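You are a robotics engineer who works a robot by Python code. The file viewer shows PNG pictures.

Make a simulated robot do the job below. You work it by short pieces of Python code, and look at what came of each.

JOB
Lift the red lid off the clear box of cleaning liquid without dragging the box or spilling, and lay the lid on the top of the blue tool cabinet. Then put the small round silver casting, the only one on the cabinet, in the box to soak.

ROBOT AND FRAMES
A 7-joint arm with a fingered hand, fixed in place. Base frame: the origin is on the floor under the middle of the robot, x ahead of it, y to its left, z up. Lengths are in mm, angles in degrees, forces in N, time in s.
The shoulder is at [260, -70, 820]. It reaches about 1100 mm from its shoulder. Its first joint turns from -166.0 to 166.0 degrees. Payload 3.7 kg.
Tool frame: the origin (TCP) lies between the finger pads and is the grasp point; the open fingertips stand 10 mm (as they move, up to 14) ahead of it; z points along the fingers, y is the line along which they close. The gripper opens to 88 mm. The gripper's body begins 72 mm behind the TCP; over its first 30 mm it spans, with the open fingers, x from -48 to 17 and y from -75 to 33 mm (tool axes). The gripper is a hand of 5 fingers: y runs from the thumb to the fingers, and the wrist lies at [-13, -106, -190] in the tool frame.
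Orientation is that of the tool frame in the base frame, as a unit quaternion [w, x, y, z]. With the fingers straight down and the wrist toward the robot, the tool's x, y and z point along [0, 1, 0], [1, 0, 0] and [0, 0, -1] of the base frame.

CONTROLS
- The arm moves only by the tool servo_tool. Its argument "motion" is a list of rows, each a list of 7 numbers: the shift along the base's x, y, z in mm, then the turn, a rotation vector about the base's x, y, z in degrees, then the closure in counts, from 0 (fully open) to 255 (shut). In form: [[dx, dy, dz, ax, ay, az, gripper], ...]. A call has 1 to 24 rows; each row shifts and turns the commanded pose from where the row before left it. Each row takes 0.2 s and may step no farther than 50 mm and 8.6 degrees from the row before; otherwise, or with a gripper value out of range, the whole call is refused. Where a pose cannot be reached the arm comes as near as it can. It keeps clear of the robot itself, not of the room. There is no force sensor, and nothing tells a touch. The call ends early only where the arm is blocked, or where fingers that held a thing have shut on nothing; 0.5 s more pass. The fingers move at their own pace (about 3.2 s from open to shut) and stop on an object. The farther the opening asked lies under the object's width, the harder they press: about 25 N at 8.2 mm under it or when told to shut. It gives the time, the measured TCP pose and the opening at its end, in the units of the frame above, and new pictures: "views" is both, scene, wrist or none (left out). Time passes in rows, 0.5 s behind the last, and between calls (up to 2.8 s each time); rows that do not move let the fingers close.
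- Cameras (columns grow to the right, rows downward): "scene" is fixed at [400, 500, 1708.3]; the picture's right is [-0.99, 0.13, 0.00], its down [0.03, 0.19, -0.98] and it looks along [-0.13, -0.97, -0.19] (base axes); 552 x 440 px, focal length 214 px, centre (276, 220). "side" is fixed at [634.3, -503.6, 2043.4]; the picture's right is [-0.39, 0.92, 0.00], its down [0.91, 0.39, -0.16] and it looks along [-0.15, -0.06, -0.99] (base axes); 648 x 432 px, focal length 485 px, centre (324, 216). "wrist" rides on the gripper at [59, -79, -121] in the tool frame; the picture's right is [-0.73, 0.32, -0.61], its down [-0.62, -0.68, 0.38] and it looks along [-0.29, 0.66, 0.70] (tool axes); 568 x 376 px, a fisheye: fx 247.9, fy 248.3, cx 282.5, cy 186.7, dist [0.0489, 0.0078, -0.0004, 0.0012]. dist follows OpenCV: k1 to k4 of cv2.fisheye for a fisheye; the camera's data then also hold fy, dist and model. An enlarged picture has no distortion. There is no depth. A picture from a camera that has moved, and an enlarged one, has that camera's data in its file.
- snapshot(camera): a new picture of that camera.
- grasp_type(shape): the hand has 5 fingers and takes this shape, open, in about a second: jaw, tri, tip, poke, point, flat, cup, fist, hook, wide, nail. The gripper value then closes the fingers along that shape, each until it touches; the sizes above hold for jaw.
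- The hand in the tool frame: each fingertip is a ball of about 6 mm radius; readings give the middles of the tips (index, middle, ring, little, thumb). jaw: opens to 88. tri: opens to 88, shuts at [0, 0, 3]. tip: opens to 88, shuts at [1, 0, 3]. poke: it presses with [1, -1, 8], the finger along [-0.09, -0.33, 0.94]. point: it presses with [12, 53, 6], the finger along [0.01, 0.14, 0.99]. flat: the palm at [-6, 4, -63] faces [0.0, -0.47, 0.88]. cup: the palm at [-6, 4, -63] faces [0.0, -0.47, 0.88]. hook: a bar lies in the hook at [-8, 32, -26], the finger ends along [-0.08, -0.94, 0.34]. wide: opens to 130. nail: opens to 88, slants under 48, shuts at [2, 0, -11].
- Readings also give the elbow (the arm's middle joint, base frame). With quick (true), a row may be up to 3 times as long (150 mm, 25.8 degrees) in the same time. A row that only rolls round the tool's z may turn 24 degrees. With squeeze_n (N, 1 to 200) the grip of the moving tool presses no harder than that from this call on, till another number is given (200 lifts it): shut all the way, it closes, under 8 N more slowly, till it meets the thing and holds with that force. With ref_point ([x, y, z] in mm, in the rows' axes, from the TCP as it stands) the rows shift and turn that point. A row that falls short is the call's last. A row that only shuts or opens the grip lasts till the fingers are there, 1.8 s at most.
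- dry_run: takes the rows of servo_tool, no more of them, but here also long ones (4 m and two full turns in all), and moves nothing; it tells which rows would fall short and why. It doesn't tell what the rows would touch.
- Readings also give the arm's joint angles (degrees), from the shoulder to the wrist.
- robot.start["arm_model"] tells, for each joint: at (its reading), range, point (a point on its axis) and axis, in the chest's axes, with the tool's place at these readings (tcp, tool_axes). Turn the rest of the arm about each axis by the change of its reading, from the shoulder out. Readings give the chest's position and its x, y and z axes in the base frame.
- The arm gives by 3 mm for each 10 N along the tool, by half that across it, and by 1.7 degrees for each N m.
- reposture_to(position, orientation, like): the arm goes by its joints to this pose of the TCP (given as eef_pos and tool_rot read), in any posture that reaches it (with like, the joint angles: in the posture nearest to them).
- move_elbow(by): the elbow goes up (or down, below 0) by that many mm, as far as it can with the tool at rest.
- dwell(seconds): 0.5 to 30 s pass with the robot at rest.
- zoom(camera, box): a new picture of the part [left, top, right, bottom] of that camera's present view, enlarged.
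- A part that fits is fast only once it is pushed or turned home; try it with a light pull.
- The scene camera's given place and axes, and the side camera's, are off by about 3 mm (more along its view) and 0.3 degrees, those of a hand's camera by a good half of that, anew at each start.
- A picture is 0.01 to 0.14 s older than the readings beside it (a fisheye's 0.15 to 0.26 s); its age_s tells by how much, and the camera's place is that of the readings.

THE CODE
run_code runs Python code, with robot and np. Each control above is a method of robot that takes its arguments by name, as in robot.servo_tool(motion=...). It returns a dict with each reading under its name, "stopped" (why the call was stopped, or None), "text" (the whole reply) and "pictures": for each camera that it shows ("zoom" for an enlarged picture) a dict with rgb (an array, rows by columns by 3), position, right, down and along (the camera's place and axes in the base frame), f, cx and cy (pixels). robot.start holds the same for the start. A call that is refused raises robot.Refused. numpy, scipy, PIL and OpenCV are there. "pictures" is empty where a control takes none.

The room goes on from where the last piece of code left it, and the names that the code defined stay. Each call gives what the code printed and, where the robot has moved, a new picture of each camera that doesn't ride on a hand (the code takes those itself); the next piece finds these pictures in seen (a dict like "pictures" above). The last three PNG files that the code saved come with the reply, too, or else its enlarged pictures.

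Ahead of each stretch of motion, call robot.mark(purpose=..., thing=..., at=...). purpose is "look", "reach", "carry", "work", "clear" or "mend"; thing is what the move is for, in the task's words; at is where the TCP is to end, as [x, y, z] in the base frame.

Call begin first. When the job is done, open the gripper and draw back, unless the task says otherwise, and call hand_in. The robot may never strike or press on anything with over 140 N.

Request:
begin()

```text
The code runs in /workdir/runs/start0.
clock: 0.0
eef_pos: [315.2, -410.3, 1239.6]
tool_rot: [0.0, 0.707, 0.707, 0.0]
grip_width: 87.8
shape: jaw
fingertips: [[5.5, 49.2, 1.5], [-9.6, 49.5, 2.8], [-22.8, 50.8, 0.0], [-35.9, 48.2, -16.3], [-0.2, -50.7, 1.1]]
joint angles: [-0.4, -32.5, -51.3, 85.0, 3.3, 91.9, -50.8]
elbow: [29.6, -101.4, 1228.1]
chest position: [260.4, -0.9, 819.7]
chest axes: [[1.0, 0.0, -0.0005], [0.0, 1.0, 0.0008], [0.0005, -0.0008, 1.0]]
at 0 s; pictures: scene, side
```

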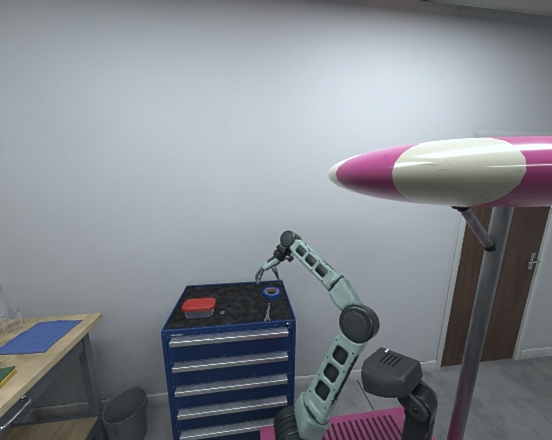

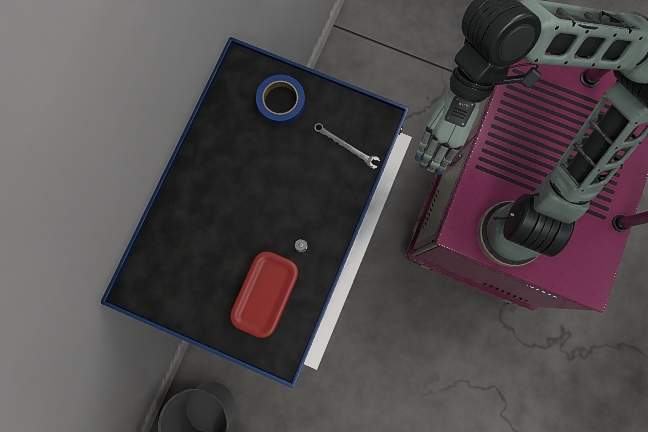

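```python
print(robot.start.keys())
print(robot.start['text'])
print(robot.start['arm_model'])
for k,v in robot.start['pictures'].items():
    print(k,{a:b for a,b in v.items() if a!='rgb'})
from PIL import Image
z1=robot.zoom(camera='side',box=[215,230,335,350])
z2=robot.zoom(camera='scene',box=[170,280,242,335])
z3=robot.zoom(camera='scene',box=[150,260,310,380])
for i,z in enumerate([z1,z2,z3]):
    p=z['pictures']['zoom']
    print({a:b for a,b in p.items() if a!='rgb'},p['rgb'].shape)
    Image.fromarray(p['rgb']).save(f'z{i}.png')
```

```text
dict_keys(['stopped', 'text', 'clock', 'eef_pos', 'tool_rot', 'grip_width', 'shape', 'fingertips', 'joint angles', 'elbow', 'chest position', 'chest axes', 'pictures', 'arm_model'])
clock: 0.0
eef_pos: [315.2, -410.3, 1239.6]
tool_rot: [0.0, 0.707, 0.707, 0.0]
grip_width: 87.8
shape: jaw
fingertips: [[5.5, 49.2, 1.5], [-9.6, 49.5, 2.8], [-22.8, 50.8, 0.0], [-35.9, 48.2, -16.3], [-0.2, -50.7, 1.1]]
joint angles: [-0.4, -32.5, -51.3, 85.0, 3.3, 91.9, -50.8]
elbow: [29.6, -101.4, 1228.1]
chest position: [260.4, -0.9, 819.7]
chest axes: [[1.0, 0.0, -0.0005], [0.0, 1.0, 0.0008], [0.0005, -0.0008, 1.0]]
{'at': [-0.4, -32.47, -51.32, 85.02, 3.34, 91.91, -50.79], 'range': [[-164.0, 164.0], [-84.0, 118.0], [-147.0, 147.0], [2.0, 147.0], [-164.0, 164.0], [-115.0, 115.0], [-172.0, 172.0]], 'point': [[-0.3, -69.5, -159.5], [-0.4, -69.4, 0.5], [-75.6, -69.8, 118.5], [-228.7, -103.3, 408.0], [-189.0, -203.1, 495.9], [-52.9, -420.8, 610.7], [-10.7, -420.9, 554.9]], 'axis': [[0.0005, -0.0008, -1.0], [-0.007, 1.0, -0.0008], [-0.5373, -0.0031, 0.8434], [0.654, 0.6298, 0.419], [0.4839, -0.7741, 0.4082], [0.619, 0.6325, 0.4655], [0.6021, -0.0017, -0.7984]], 'slides': [False, False, False, False, False, False, False], 'tcp': [53.1, -408.6, 421.0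], 'tool_axes': [[0.0006, 1.0, -0.0017], [1.0, -0.0006, 0.0004], [0.0004, -0.0017, -1.0]]}
scene {'position': array([ 400. ,  500. , 1708.3]), 'right': array([-0.9913,  0.1315,  0.    ]), 'down': array([ 0.0253,  0.1903, -0.9814]), 'along': array([-0.1291, -0.9729, -0.192 ]), 'f': 213.6, 'cx': 276.0, 'cy': 220.0, 'age_s': 0.044}
wrist {'position': array([ 233.3, -352.9, 1361.1]), 'right': array([ 0.3231, -0.7259,  0.6072]), 'down': array([-0.681 , -0.6238, -0.3834]), 'along': array([ 0.6571, -0.2897, -0.6959]), 'f': 247.9, 'cx': 282.5, 'cy': 186.7, 'fy': 248.3, 'dist': array([ 0.0489,  0.0078, -0.0004,  0.0012]), 'model': 'fisheye', 'age_s': 0.226}
side {'position': array([ 634.3, -503.6, 2043.4]), 'right': array([-0.3902,  0.9207,  0.    ]), 'down': array([ 0.909 ,  0.3853, -0.1589]), 'along': array([-0.1463, -0.062 , -0.9873]), 'f': 485.1, 'cx': 324.0, 'cy': 216.0, 'age_s': 0.028}
{'position': array([ 634.3, -503.6, 2043.4]), 'right': array([-0.3902,  0.9207,  0.    ]), 'down': array([ 0.909 ,  0.3853, -0.1589]), 'along': array([-0.1463, -0.062 , -0.9873]), 'f': 1746.4, 'cx': 500.4, 'cy': -50.4, 'age_s': 0.028} (432, 648, 3)
{'position': array([ 400. ,  500. , 1708.3]), 'right': array([-0.9913,  0.1315,  0.    ]), 'down': array([ 0.0253,  0.1903, -0.9814]), 'along': array([-0.1291, -0.9729, -0.192 ]), 'f': 1637.7, 'cx': 812.7, 'cy': -450.8, 'age_s': 0.044} (440, 552, 3)
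{'position': array([ 400. ,  500. , 1708.3]), 'right': array([-0.9913,  0.1315,  0.    ]), 'down': array([ 0.0253,  0.1903, -0.9814]), 'along': array([-0.1291, -0.9729, -0.192 ]), 'f': 736.9, 'cx': 434.7, 'cy': -125.0, 'age_s': 0.044} (440, 552, 3)
at 0 s; pictures: z0.png, z1.png, z2.png
```

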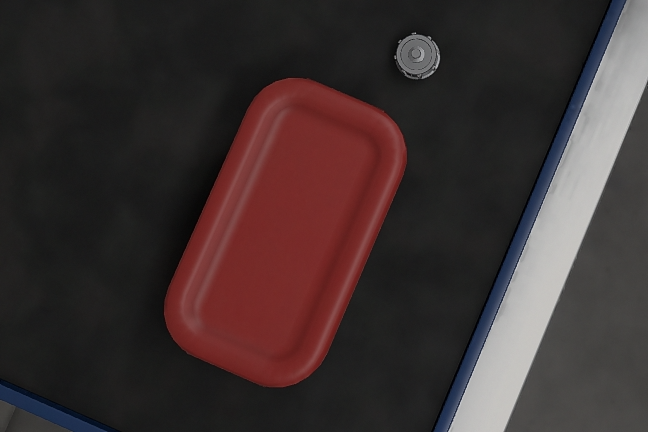

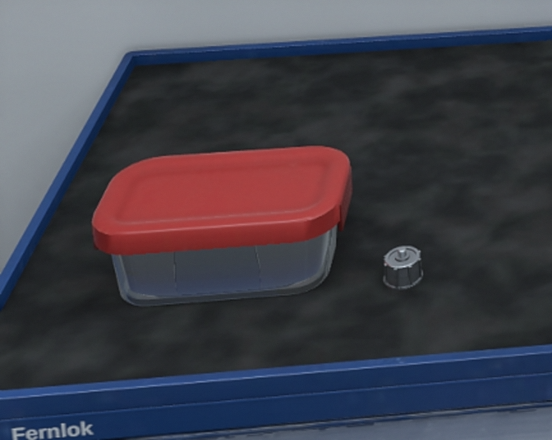

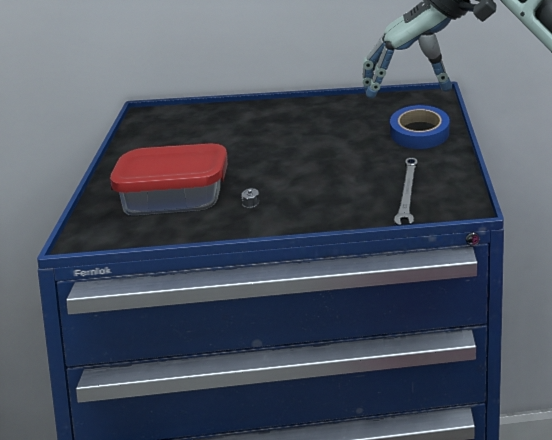

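```python
import cv2
from scipy.spatial.transform import Rotation as Rot
def ray(p,u,v):
    if p.get('model')=='fisheye':
        K=np.array([[p['f'],0,p['cx']],[0,p['fy'],p['cy']],[0,0,1.]])
        x,y=cv2.fisheye.undistortPoints(np.array([[[u,v]]],float),K,np.array(p['dist'],float))[0,0]
    else:
        x=(u-p['cx'])/p['f'];y=(v-p['cy'])/p.get('fy',p['f'])
    d=p['along']+x*p['right']+y*p['down']
    return np.array(p['position'],float),d/np.linalg.norm(d)
def onz(p,u,v,z):
    o,d=ray(p,u,v);return o+d*(z-o[2])/d[2]
def tri(*obs):
    A=np.zeros((3,3));b=np.zeros(3);rs=[]
    for p,u,v in obs:
        o,d=ray(p,u,v);M=np.eye(3)-np.outer(d,d);A+=M;b+=M@o;rs.append((o,M))
    X=np.linalg.solve(A,b)
    return X,[round(float(np.linalg.norm(M@(X-o))),1) for o,M in rs]
def proj(p,X):
    X=np.atleast_2d(np.array(X,float))-p['position']
    c=np.stack([X@p['right'],X@p['down'],X@p['along']],1)
    if p.get('model')=='fisheye':
        K=np.array([[p['f'],0,p['cx']],[0,p['fy'],p['cy']],[0,0,1.]])
        return cv2.fisheye.projectPoints(c[None],np.zeros(3),np.zeros(3),K,np.array(p['dist'],float))[0][0]
    return np.stack([p['cx']+p['f']*c[:,0]/c[:,2],p['cy']+p.get('fy',p['f'])*c[:,1]/c[:,2]],1)
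np.set_printoptions(precision=1,suppress=True)
S=robot.start['pictures']['side'];C=robot.start['pictures']['scene']
P1,P2,P3=[z['pictures']['zoom'] for z in (z1,z2,z3)]
print('casting top',tri((P1,417,53),(P2,402.5,251)))
print('corner FL',tri((S,294,387),(P3,38,259)))
print('corner FR',tri((S,409,108),(P3,503,218)))
print('corner BR',tri((S,230,37),(P3,456,82)))
print('corner BL',tri((S,101,303),(P3,126,101)))
z4=robot.zoom(camera='side',box=[247,209,355,281])
z5=robot.zoom(camera='scene',box=[178,291,230,327])
P4=z4['pictures']['zoom'];P5=z5['pictures']['zoom']
Image.fromarray(P4['rgb']).save('z0.png');Image.fromarray(P5['rgb']).resize((1104,880),Image.LANCZOS).save('z1.png')
Image.fromarray(robot.start['pictures']['wrist']['rgb']).resize((1136,752),Image.LANCZOS).save('z2.png')
```

```text
casting top (array([ 554.8, -592.2,  984.2]), [1.1, 1.1])
corner FL (array([ 837. , -486.5,  973.6]), [0.6, 0.6])
corner FR (array([ 163.9, -488.4,  972.5]), [1.1, 1.1])
corner BR (array([ 163.1, -946.6,  968.9]), [1.2, 1.2])
corner BL (array([ 838.8, -941.5,  975.3]), [1.7, 1.7])
at 0 s; pictures: z0.png, z1.png, z2.png
```

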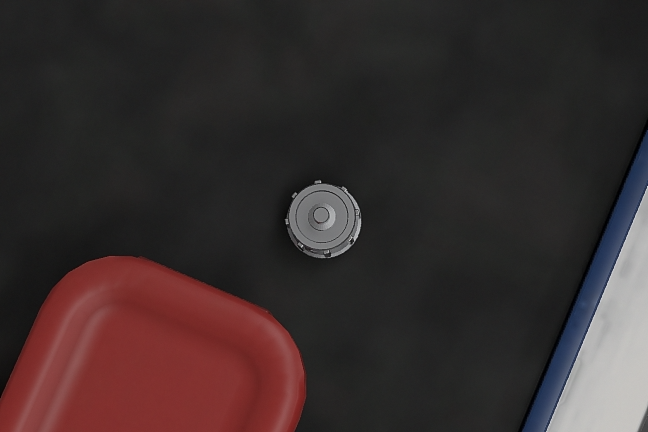

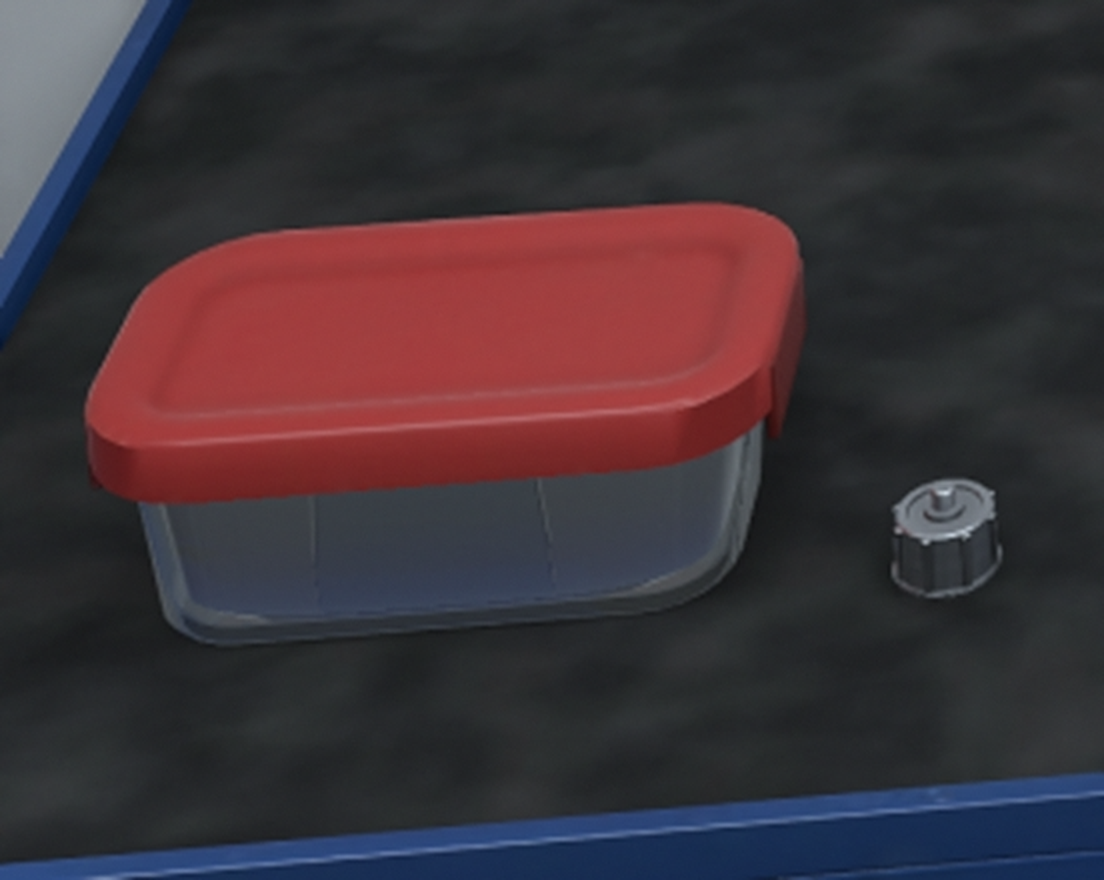

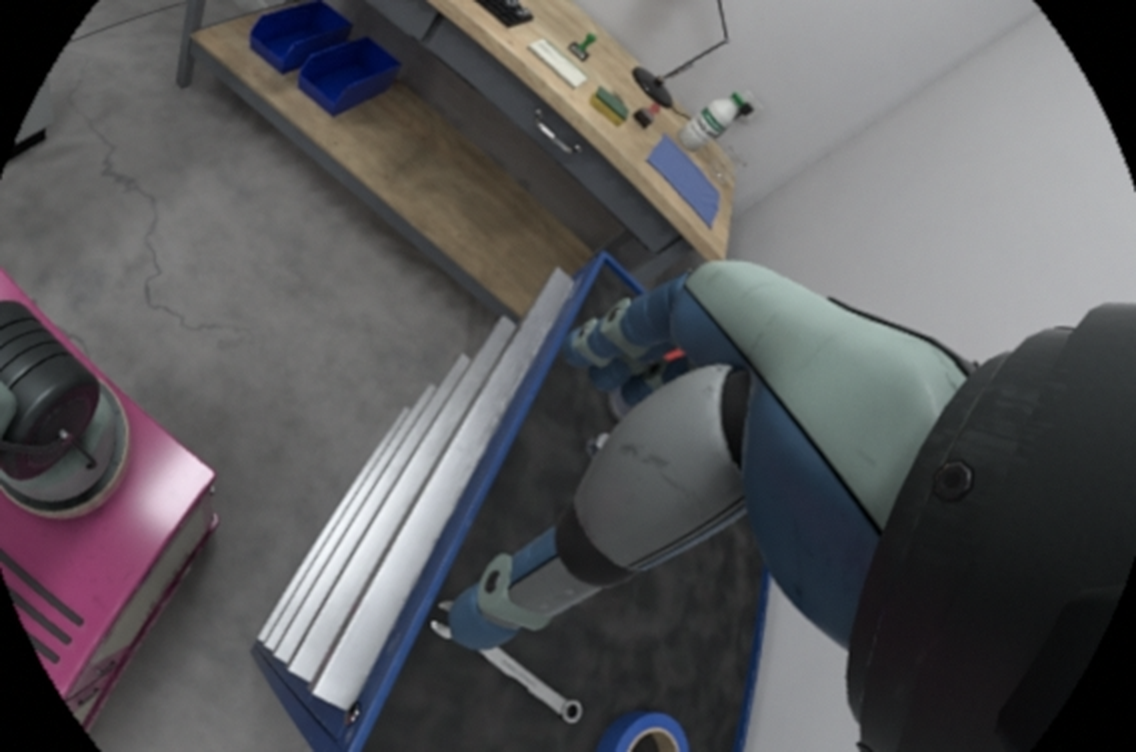

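```python
from scipy.optimize import least_squares
def redmask(p):
    im=p['rgb'].astype(float)
    im=cv2.GaussianBlur(im,(0,0),0.7)
    return ((im[...,0]-np.maximum(im[...,1],im[...,2]))>28).astype(np.uint8)
def contour(p):
    cs,_=cv2.findContours(redmask(p),cv2.RETR_EXTERNAL,cv2.CHAIN_APPROX_NONE)
    return max(cs,key=len)[:,0,:].astype(float)+0.5
c1=contour(P1);c5=contour(P5)
for z in (1005,1015,1025):
    W=np.array([onz(P1,u,v,z) for u,v in c1])
    print(z,cv2.minAreaRect(W[:,:2].astype(np.float32)))
def rr(cx,cy,L,W,r,a,z,n=12):
    pts=[]
    for k,(sx,sy) in enumerate([(1,1),(-1,1),(-1,-1),(1,-1)]):
        t=np.linspace(0,np.pi/2,n)+k*np.pi/2
        pts.append(np.stack([sx*(L/2-r)+r*np.cos(t),sy*(W/2-r)+r*np.sin(t)],1))
    pts=np.vstack(pts);a=np.radians(a)
    R=np.array([[np.cos(a),-np.sin(a)],[np.sin(a),np.cos(a)]])
    pts=pts@R.T+[cx,cy]
    return np.c_[pts,np.full(len(pts),z)]
def sd(poly,pts):
    h=cv2.convexHull(poly.astype(np.float32),returnPoints=False)[:,0]
    H=poly[h];E=np.roll(H,-1,0)-H;N=np.stack([E[:,1],-E[:,0]],1);N/=np.linalg.norm(N,axis=1)[:,None]+1e-12
    if ((H.mean(0)-H)*N).sum(1).mean()>0:N=-N
    return np.einsum('ijk,jk->ij',pts[:,None]-H[None],N).max(1)
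def res(x):
    M=np.vstack([rr(*x[:6],x[6]),rr(*x[:6],x[7])])
    c5b=c5[(c5[:,0]<380)|(c5[:,1]<125)]
    return np.r_[sd(proj(P1,M),c1[::2]),sd(proj(P5,M)+[x[8],0],c5b[::2])]
r=least_squares(res,[675,-625,170,98,25,0,1015,1000,0],loss='soft_l1')
print(r.x,np.abs(r.fun).mean())
lid=r.x
print('pin top',tri((P4,320.5,214.5),(P5,943/2,493/2)))
print('cast top',tri((P4,321,215.5),(P5,944/2,511/2)))
print('cast bottom',tri((P4,324.5,221.5),(P5,946/2,565/2)))
im=cv2.resize(P5['rgb'],None,fx=2,fy=2,interpolation=cv2.INTER_CUBIC)
for z in lid[6:8]:
    cv2.polylines(im,[np.round((proj(P5,rr(*lid[:6],z))+[lid[8],0])*2).astype(np.int32)],True,(0,255,0),1)
Image.fromarray(im).save('z1.png')
im=cv2.resize(P1['rgb'],None,fx=2,fy=2,interpolation=cv2.INTER_CUBIC)
for z in lid[6:8]:
    cv2.polylines(im,[np.round((proj(P1,rr(*lid[:6],z)))*2).astype(np.int32)],True,(0,255,0),1)
Image.fromarray(im).save('z0.png')
```

```text
1005 ((683.166259765625, -619.0839233398438), (173.9275665283203, 101.02098083496094), 0.03522530943155289)
1015 ((682.6956176757812, -617.9718017578125), (172.2526397705078, 100.048095703125), 0.03524372726678848)
1025 ((682.22509765625, -616.8595581054688), (170.57763671875, 99.07522583007812), 0.03524697944521904)
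[ 682.1 -616.8  169.1   97.1   29.8    0.  1029.9 1014.2    5.5] 0.33891980915816683
pin top (array([ 555.2, -593. ,  984. ]), [1.0, 1.0])
cast top (array([ 555.2, -593.1,  978.7]), [1.0, 1.0])
cast bottom (array([ 555.4, -592.3,  963.5]), [1.1, 1.1])
at 0 s; pictures: z1.png, z0.png
```

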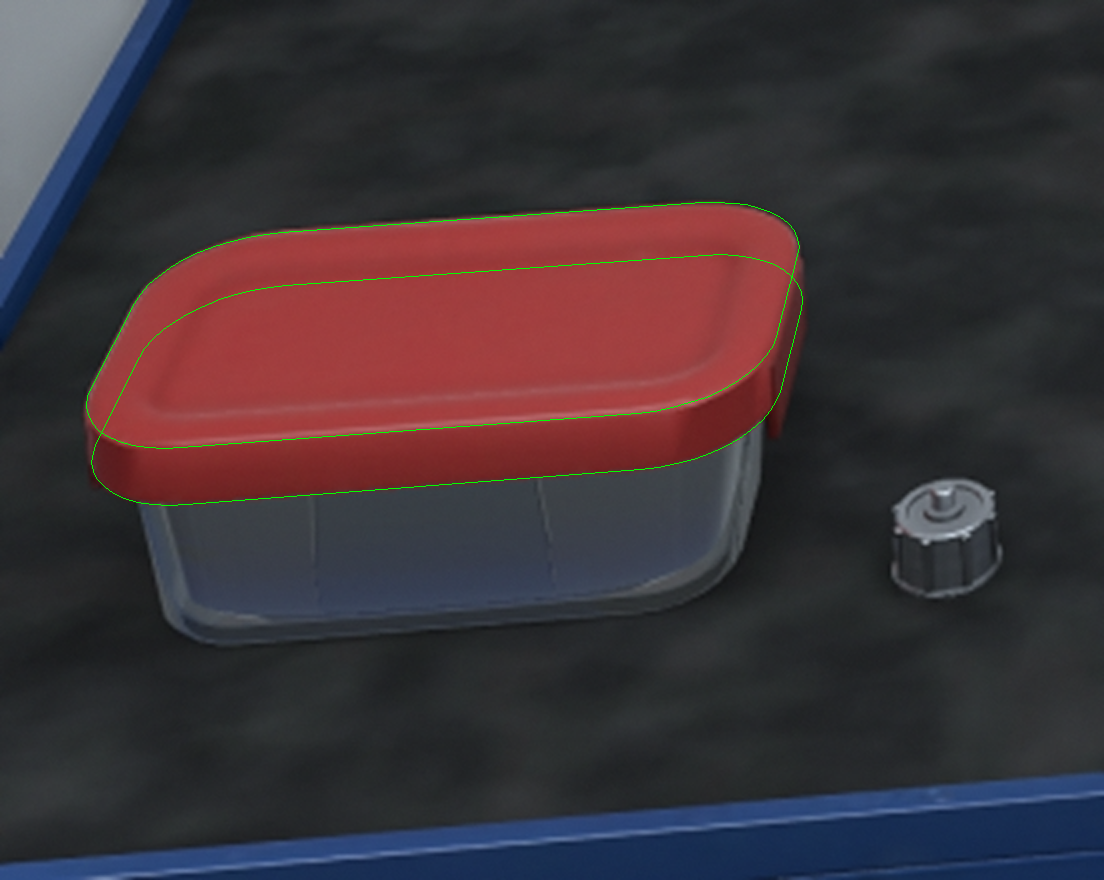

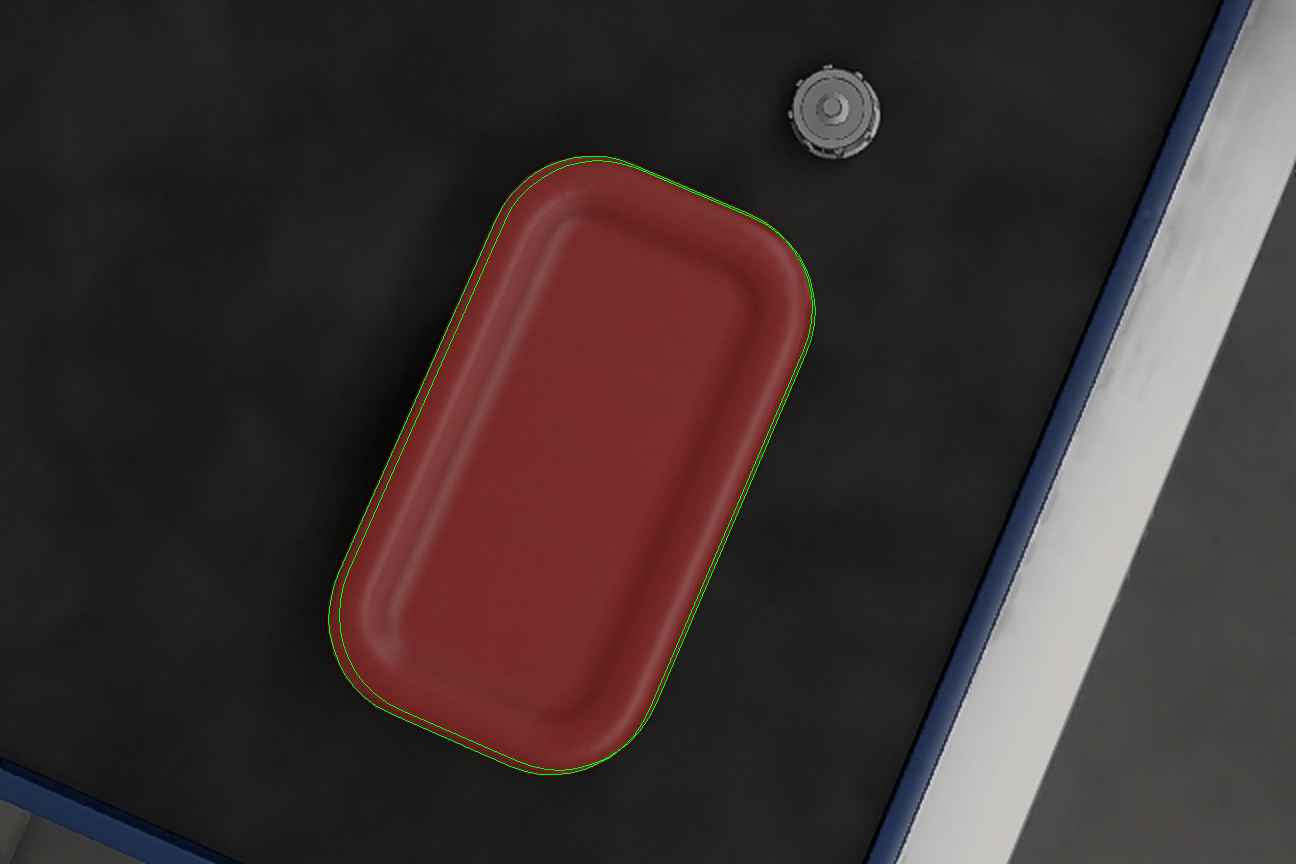

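```python
from scipy.interpolate import BPoly
def Rof(r):
    w,x,y,z=r['tool_rot'];return Rot.from_quat([x,y,z,w])
def tipsW(r):
    return Rof(r).apply(np.array(r['fingertips']))+np.array(r['eef_pos'])
cur=robot.start
def rows_to(ctrl,R1,n,g0,g1=None,r=None,rot_end=1.0):
    r=r or cur
    p0=np.array(r['eef_pos'],float);R0=Rof(r)
    c=np.vstack([p0]+[np.array(q,float) for q in ctrl])
    B=BPoly(c[:,None,:],[0,1])
    ss=np.linspace(0,1,400);pp=B(ss);L=np.r_[0,np.cumsum(np.linalg.norm(np.diff(pp,axis=0),axis=1))]
    t=np.linspace(0,1,n+1);e=0.5-0.5*np.cos(np.pi*t)
    P=B(np.interp(e*L[-1],L,ss))
    er=0.5-0.5*np.cos(np.pi*np.clip(t/rot_end,0,1))
    rv=np.zeros(3) if R1 is None else (R1*R0.inv()).as_rotvec(degrees=True)
    g1=g0 if g1 is None else g1
    return [[*map(float,P[i+1]-P[i]),*map(float,rv*(er[i+1]-er[i])),int(round(g0+(g1-g0)*min(1,t[i+1]*1.3)))] for i in range(n)]
RD=Rot.from_matrix(np.array([[1,0,0],[0,-1,0],[0,0,-1.]]).T)
rows=rows_to([[560,-600,1230],[686,-617,1170],[686,-617,1062]],RD,20,0,rot_end=0.9)
print(np.array(rows))
print(robot.dry_run(motion=rows+[[0,0,-42,0,0,0,0],[0,0,60,0,0,0,0],[-180,-150,0,0,0,0,0],[0,0,-110,0,0,0,0]])['text'])
T=tipsW(cur)
for i,(cam,p0) in enumerate((('side',S),('scene',C))):
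    uv=proj(p0,T);m=uv.mean(0);h=(54,36) if cam=='side' else (30,24)
    if cam=='side':h=(72,48)
    p=robot.zoom(camera=cam,box=[int(m[0]-h[0]),int(m[1]-h[1]),int(m[0]+h[0]),int(m[1]+h[1])])['pictures']['zoom']
    im=cv2.resize(p['rgb'],None,fx=2,fy=2,interpolation=cv2.INTER_CUBIC)
    for X,q in zip(T,proj(p,T)):
        rad=6*p['f']/((X-p['position'])@p['along'])*2
        cv2.circle(im,tuple(np.round(q*2).astype(int)),int(rad),(255,255,0),1)
    Image.fromarray(im).save(f'z{i}.png')
```

```text
[[  2.5  -1.9  -0.1   0.    0.   -0.7   0. ]
 [  7.3  -5.6  -0.3   0.    0.   -2.    0. ]
 [ 12.1  -9.2  -0.6   0.    0.   -3.3   0. ]
 [ 16.6 -12.4  -1.    0.    0.   -4.5   0. ]
 [ 20.7 -15.1  -1.5   0.    0.   -5.5   0. ]
 [ 24.5 -17.3  -2.2   0.    0.   -6.4   0. ]
 [ 27.8 -18.9  -3.2   0.    0.   -7.1   0. ]
 [ 30.4 -19.8  -4.4   0.    0.   -7.6   0. ]
 [ 32.4 -19.9  -5.9   0.    0.   -7.8   0. ]
 [ 33.5 -19.3  -7.9   0.    0.   -7.8   0. ]
 [ 33.7 -17.9 -10.3   0.    0.   -7.6   0. ]
 [ 32.6 -15.7 -13.1   0.    0.   -7.1   0. ]
 [ 30.1 -12.9 -16.3   0.    0.   -6.4   0. ]
 [ 25.7  -9.6 -19.6   0.    0.   -5.5   0. ]
 [ 19.5  -6.1 -22.    0.    0.   -4.5   0. ]
 [ 12.4  -3.2 -22.3   0.    0.   -3.3   0. ]
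 [  6.2  -1.3 -19.7   0.    0.   -2.    0. ]
 [  2.3  -0.4 -15.    0.    0.   -0.7   0. ]
 [  0.5  -0.1  -9.2   0.    0.   -0.    0. ]
 [  0.   -0.   -3.1   0.    0.   -0.    0. ]]
every row is in reach
fingertips at the last pose, as now bent (base frame): [[509.0, -815.0, 968.0], [495.0, -816.0, 967.0], [481.0, -816.0, 970.0], [468.0, -814.0, 986.0], [505.0, -716.0, 969.0]]
at 0 s; pictures: scene, side, z0.png, z1.png
```

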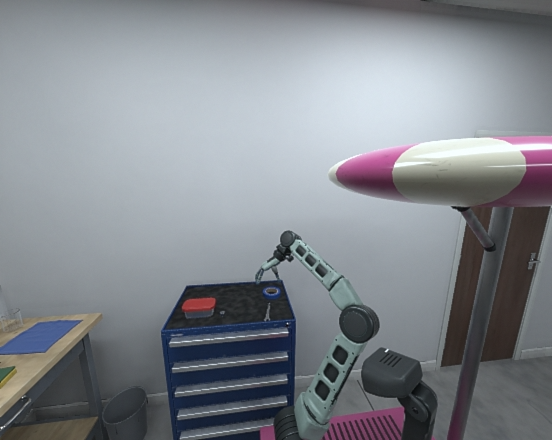

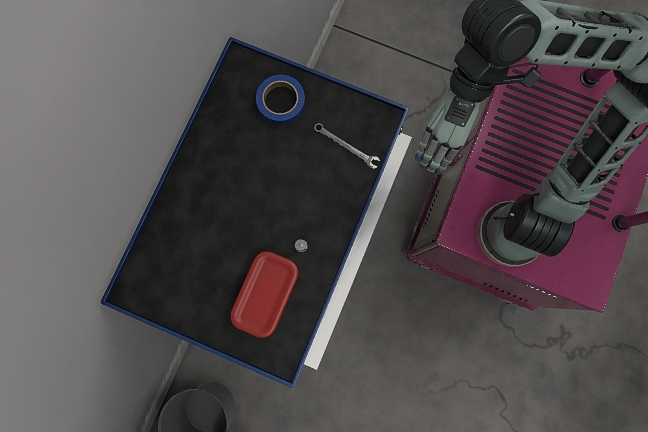

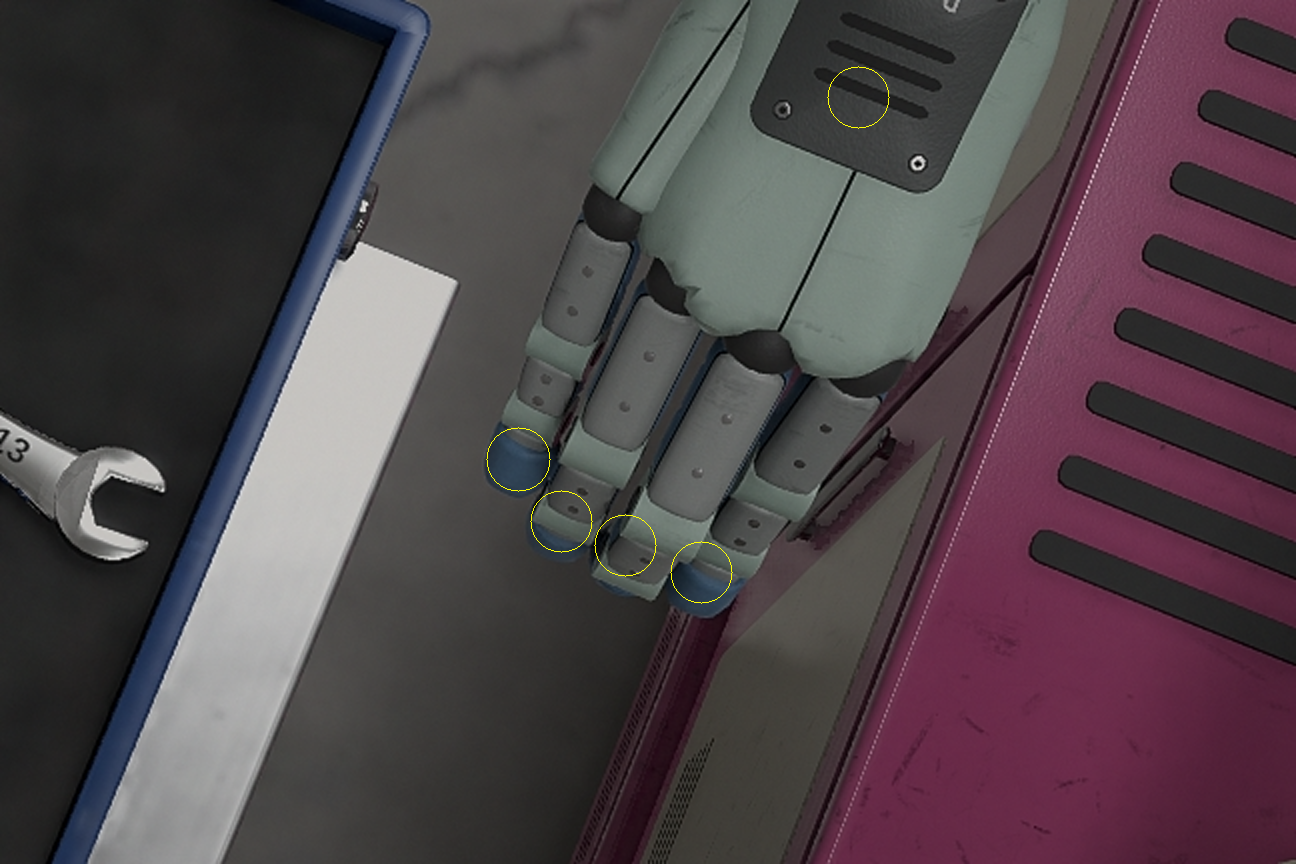

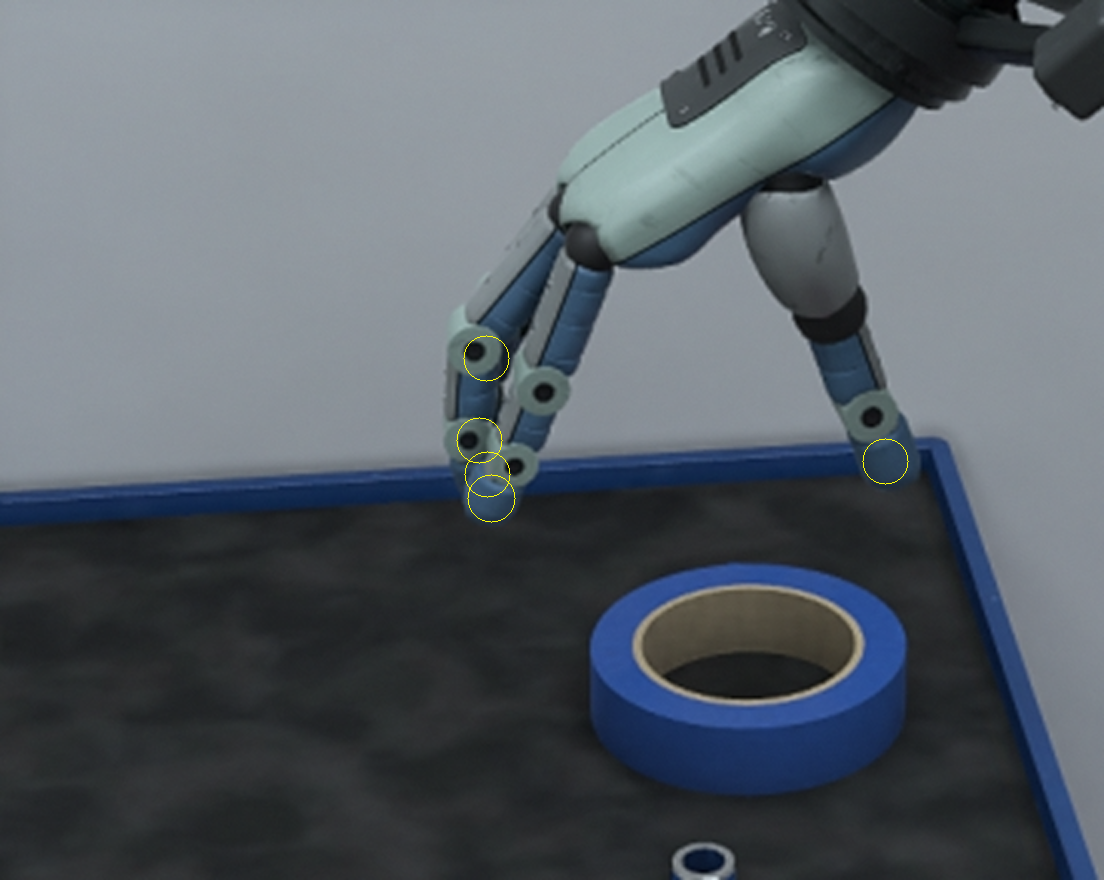

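```python
robot.mark(purpose='reach',thing='red lid',at=[686,-617,1020])
cur=robot.grasp_type(shape='wide');print(cur['text'])
rows=rows_to([[560,-600,1230],[686,-617,1170],[686,-617,1052]],RD,20,0,20,rot_end=0.9)
cur=robot.servo_tool(motion=rows,views='wrist');print(cur['text'])
def view(cam,X,h,name,polys=(),tips=True,sc=2):
    p0={'side':S,'scene':C}[cam];m=proj(p0,X)[0];hh=h*p0['rgb'].shape[0]/p0['rgb'].shape[1]
    p=robot.zoom(camera=cam,box=[int(m[0]-h),int(m[1]-hh),int(m[0]+h),int(m[1]+hh)])['pictures']['zoom']
    draw(p,name,polys,tips,sc);return p
def draw(p,name,polys=(),tips=True,sc=2):
    im=cv2.resize(p['rgb'],None,fx=sc,fy=sc,interpolation=cv2.INTER_CUBIC)
    if tips:
        T=tipsW(cur)
        for X,q in zip(T,proj(p,T)):
            rad=6*p['f']/np.linalg.norm(X-p['position'])*sc
            cv2.circle(im,tuple(np.round(q*sc).astype(int)),int(rad),(255,255,0),1)
    for M in polys:
        cv2.polylines(im,[np.round(proj(p,M)*sc).astype(np.int32)],True,(0,255,0),1)
    Image.fromarray(im).save(name)
def dens(M,k=6):
    N=np.roll(M,-1,0);return np.vstack([[a+(b-a)*t for t in np.arange(k)/k] for a,b in zip(M,N)])
lp=[dens(rr(*lid[:6],z)) for z in lid[6:8]]
W1=robot.snapshot(camera='wrist')['pictures']['wrist']
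draw(W1,'z0.png',lp)
Q1=view('scene',[682,-617,1030],36,'z1.png',lp)
Q2=view('side',[682,-617,1030],80,'z2.png',lp)
print(tipsW(cur))
```

```text
clock: 0.9
eef_pos: [314.9, -410.2, 1239.8]
tool_rot: [-0.001, 0.707, 0.707, -0.001]
grip_width: 128.3
shape: wide
fingertips: [[5.4, 69.4, -11.0], [-8.6, 69.6, -9.6], [-23.2, 70.2, -13.0], [-37.5, 63.4, -28.6], [-2.2, -70.4, -12.2]]
joint angles: [-0.4, -32.5, -51.3, 85.0, 3.3, 92.0, -50.8]
elbow: [29.6, -101.4, 1228.1]
chest position: [260.4, -0.9, 819.7]
chest axes: [[1.0, 0.0, -0.0005], [0.0, 1.0, 0.0008], [0.0005, -0.0008, 1.0]]
clock: 6.0
eef_pos: [685.7, -616.8, 1051.9]
tool_rot: [0.001, 1.0, 0.001, -0.001]
grip_width: 119.2
shape: wide
fingertips: [[5.3, 65.9, -8.5], [-8.9, 66.1, -7.4], [-22.9, 65.9, -9.5], [-36.5, 62.5, -28.0], [0.5, -66.9, -8.2]]
joint angles: [4.6, 30.7, -67.8, 78.2, 13.4, 54.9, 25.1]
elbow: [504.8, -127.2, 1213.9]
joints allow a turn about the tool's z of: [80.0, -150.0]
chest position: [260.9, -1.0, 819.6]
chest axes: [[1.0, 0.0, -0.0011], [0.0, 1.0, 0.0009], [0.0011, -0.0009, 1.0]]
[[ 691.1 -682.7 1060.5]
 [ 676.9 -682.9 1059.4]
 [ 663.  -682.7 1061.6]
 [ 649.4 -679.3 1080.1]
 [ 686.1 -549.9 1060. ]]
at 6 s; pictures: scene, side, z0.png, z1.png, z2.png
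```

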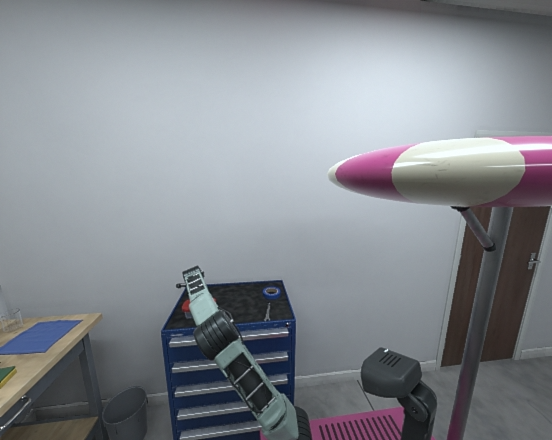

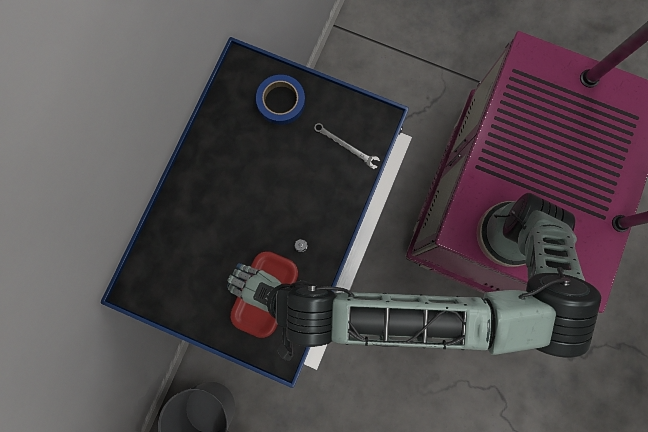

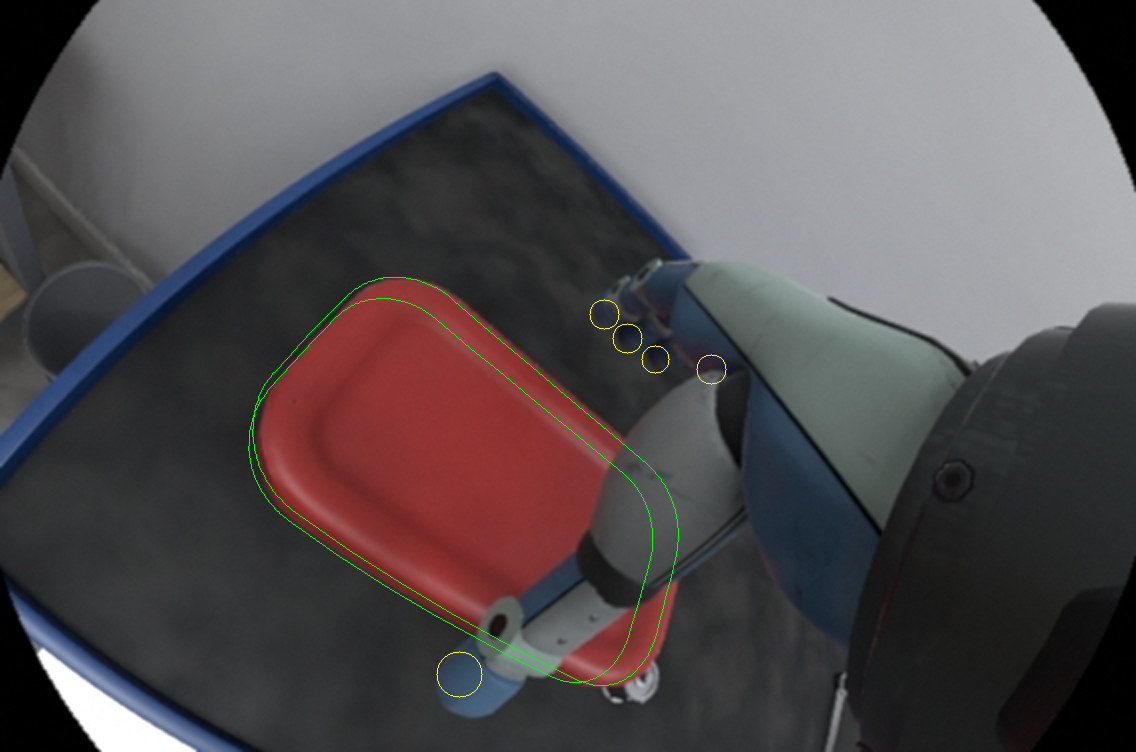

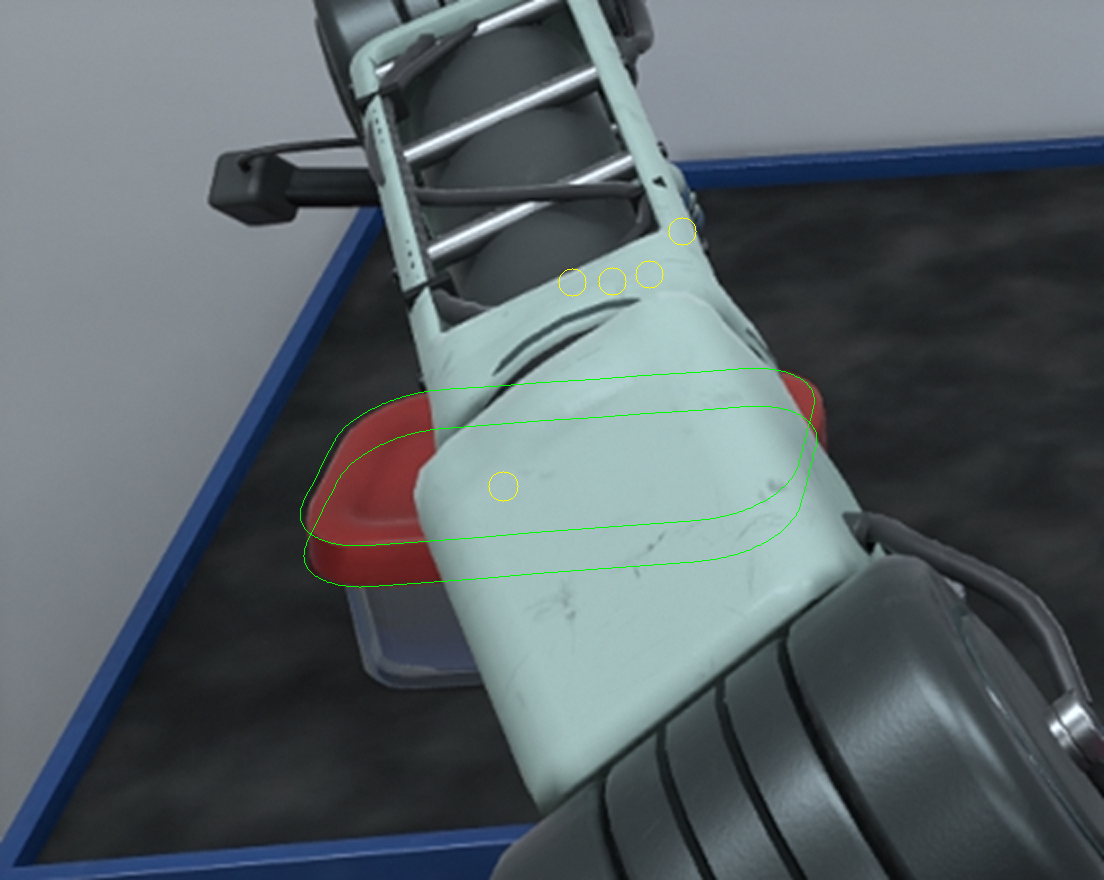

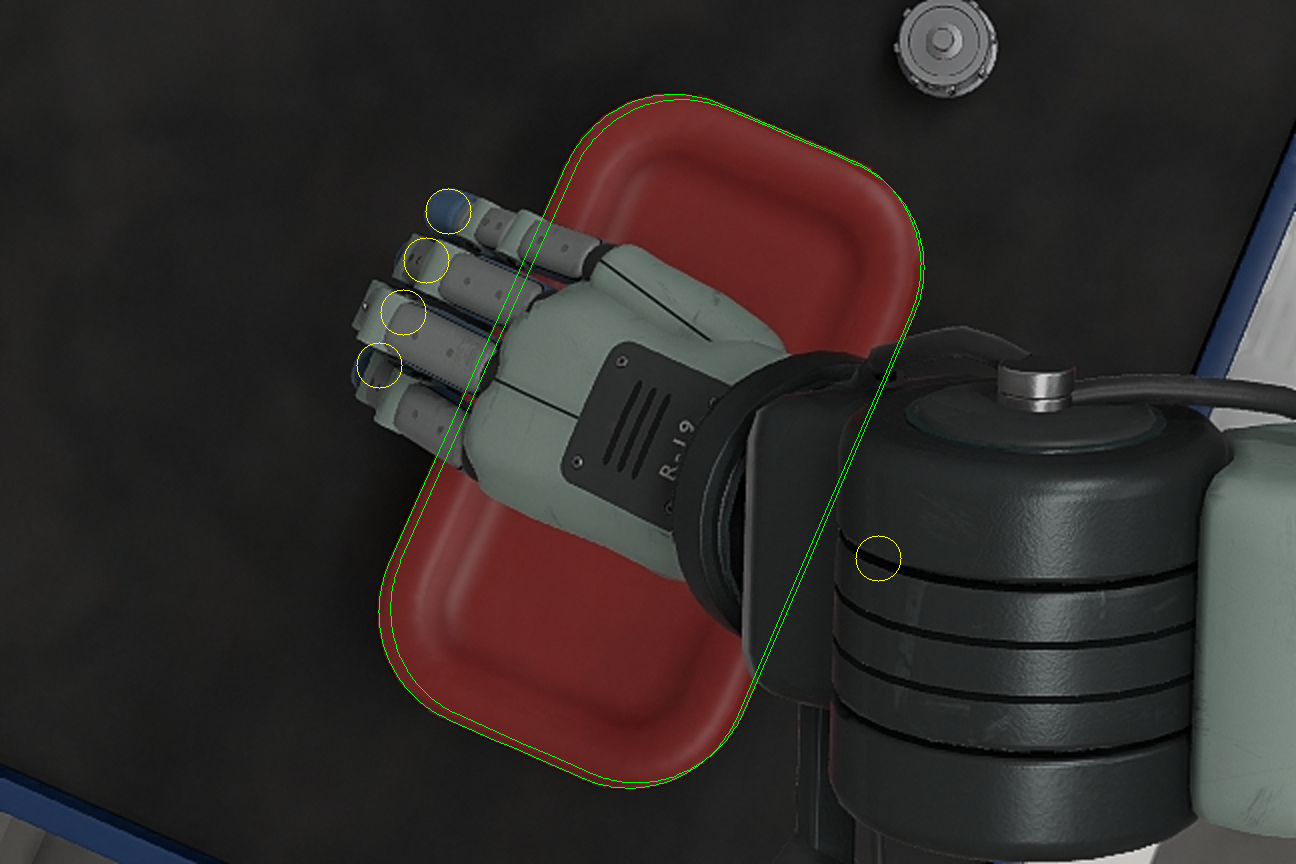

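```python
cw=contour(W1)
keep=((cw[:,0]<232))|((cw[:,0]<305)&(cw[:,1]<215))|((cw[:,0]>328)&(cw[:,1]>303))|((cw[:,1]>337)&(cw[:,0]>288))
cwk=cw[keep]
def undist(p,pts):
    K=np.array([[p['f'],0,p['cx']],[0,p['fy'],p['cy']],[0,0,1.]])
    return cv2.fisheye.undistortPoints(pts[None].astype(float),K,np.array(p['dist'],float))[0]*p['f']
def pin(p):
    q={k:v for k,v in p.items() if k not in('model','fy')};q['cx']=q['cy']=0;return q
u=undist(W1,cwk)
def res2(x):
    M=np.vstack([rr(x[0],x[1],lid[2],lid[3],lid[4],x[3],x[2]),rr(x[0],x[1],lid[2],lid[3],lid[4],x[3],x[2]-15.7)])
    return sd(proj(pin(W1),M),u)
r=least_squares(res2,[682,-617,1030,0],loss='soft_l1');print(r.x,np.abs(r.fun).mean())
print('BL corner',tri((S,101,303),(W1,497/2,71/2)),tri((S,101,303),(P3,126,101),(W1,497/2,71/2)))
zw=robot.zoom(camera='wrist',box=[110,120,400,376])['pictures']['zoom'];draw(zw,'z0.png',())
```

```text
[ 679.4 -617.4 1031.9    0.1] 0.2959358776502528
BL corner (array([ 838.4, -941.4,  975.3]), [2.1, 2.1]) (array([ 838. , -941.6,  975.3]), [2.6, 0.9, 1.6])
at 6 s; pictures: z0.png
```

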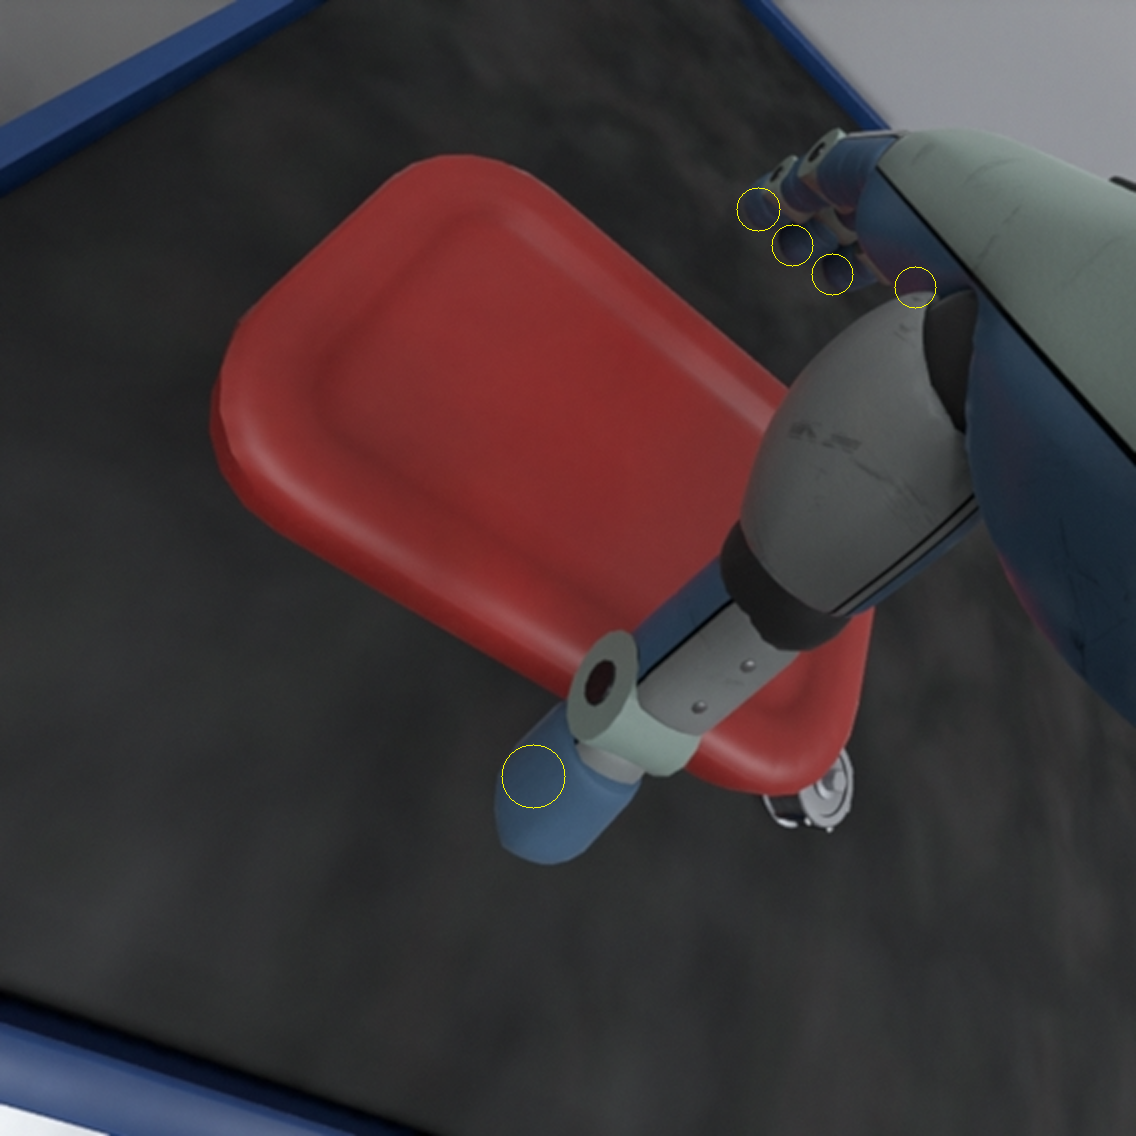

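```python
robot.mark(purpose='reach',thing='red lid',at=[684,-617.3,1021])
rows=rows_to([[684,-617.3,1021]],RD,5,20,36)
rows+=[[0,0,0,0,0,0,255]]
cur=robot.servo_tool(motion=rows,squeeze_n=12);print(cur['text'])
print(tipsW(cur))
zw=robot.zoom(camera='wrist',box=[60,60,400,376])['pictures']['zoom'];draw(zw,'z0.png',())
Q1=view('scene',[682,-617,1030],36,'z1.png',lp)
Q2=view('side',[682,-617,1030],80,'z2.png',lp)
```

```text
clock: 8.8
eef_pos: [683.1, -616.0, 1022.7]
tool_rot: [0.0, 1.0, 0.001, -0.001]
grip_width: 96.1
shape: wide
fingertips: [[4.2, 54.0, -1.0], [-9.0, 53.3, 1.8], [-22.9, 53.5, -2.2], [-36.7, 46.7, -15.3], [0.0, -52.9, 0.3]]
joint angles: [3.8, 31.0, -67.4, 82.3, 13.5, 50.9, 25.3]
elbow: [510.7, -128.0, 1212.1]
joints allow a turn about the tool's z of: [90.0, -150.0]
chest position: [260.9, -0.9, 819.6]
chest axes: [[1.0, 0.0, -0.0011], [0.0, 1.0, 0.0008], [0.0011, -0.0008, 1.0]]
[[ 687.4 -670.  1023.7]
 [ 674.2 -669.3 1020.9]
 [ 660.3 -669.5 1024.9]
 [ 646.5 -662.8 1038.1]
 [ 683.  -563.1 1022.4]]
at 9 s; pictures: scene, side, z0.png, z1.png, z2.png
```

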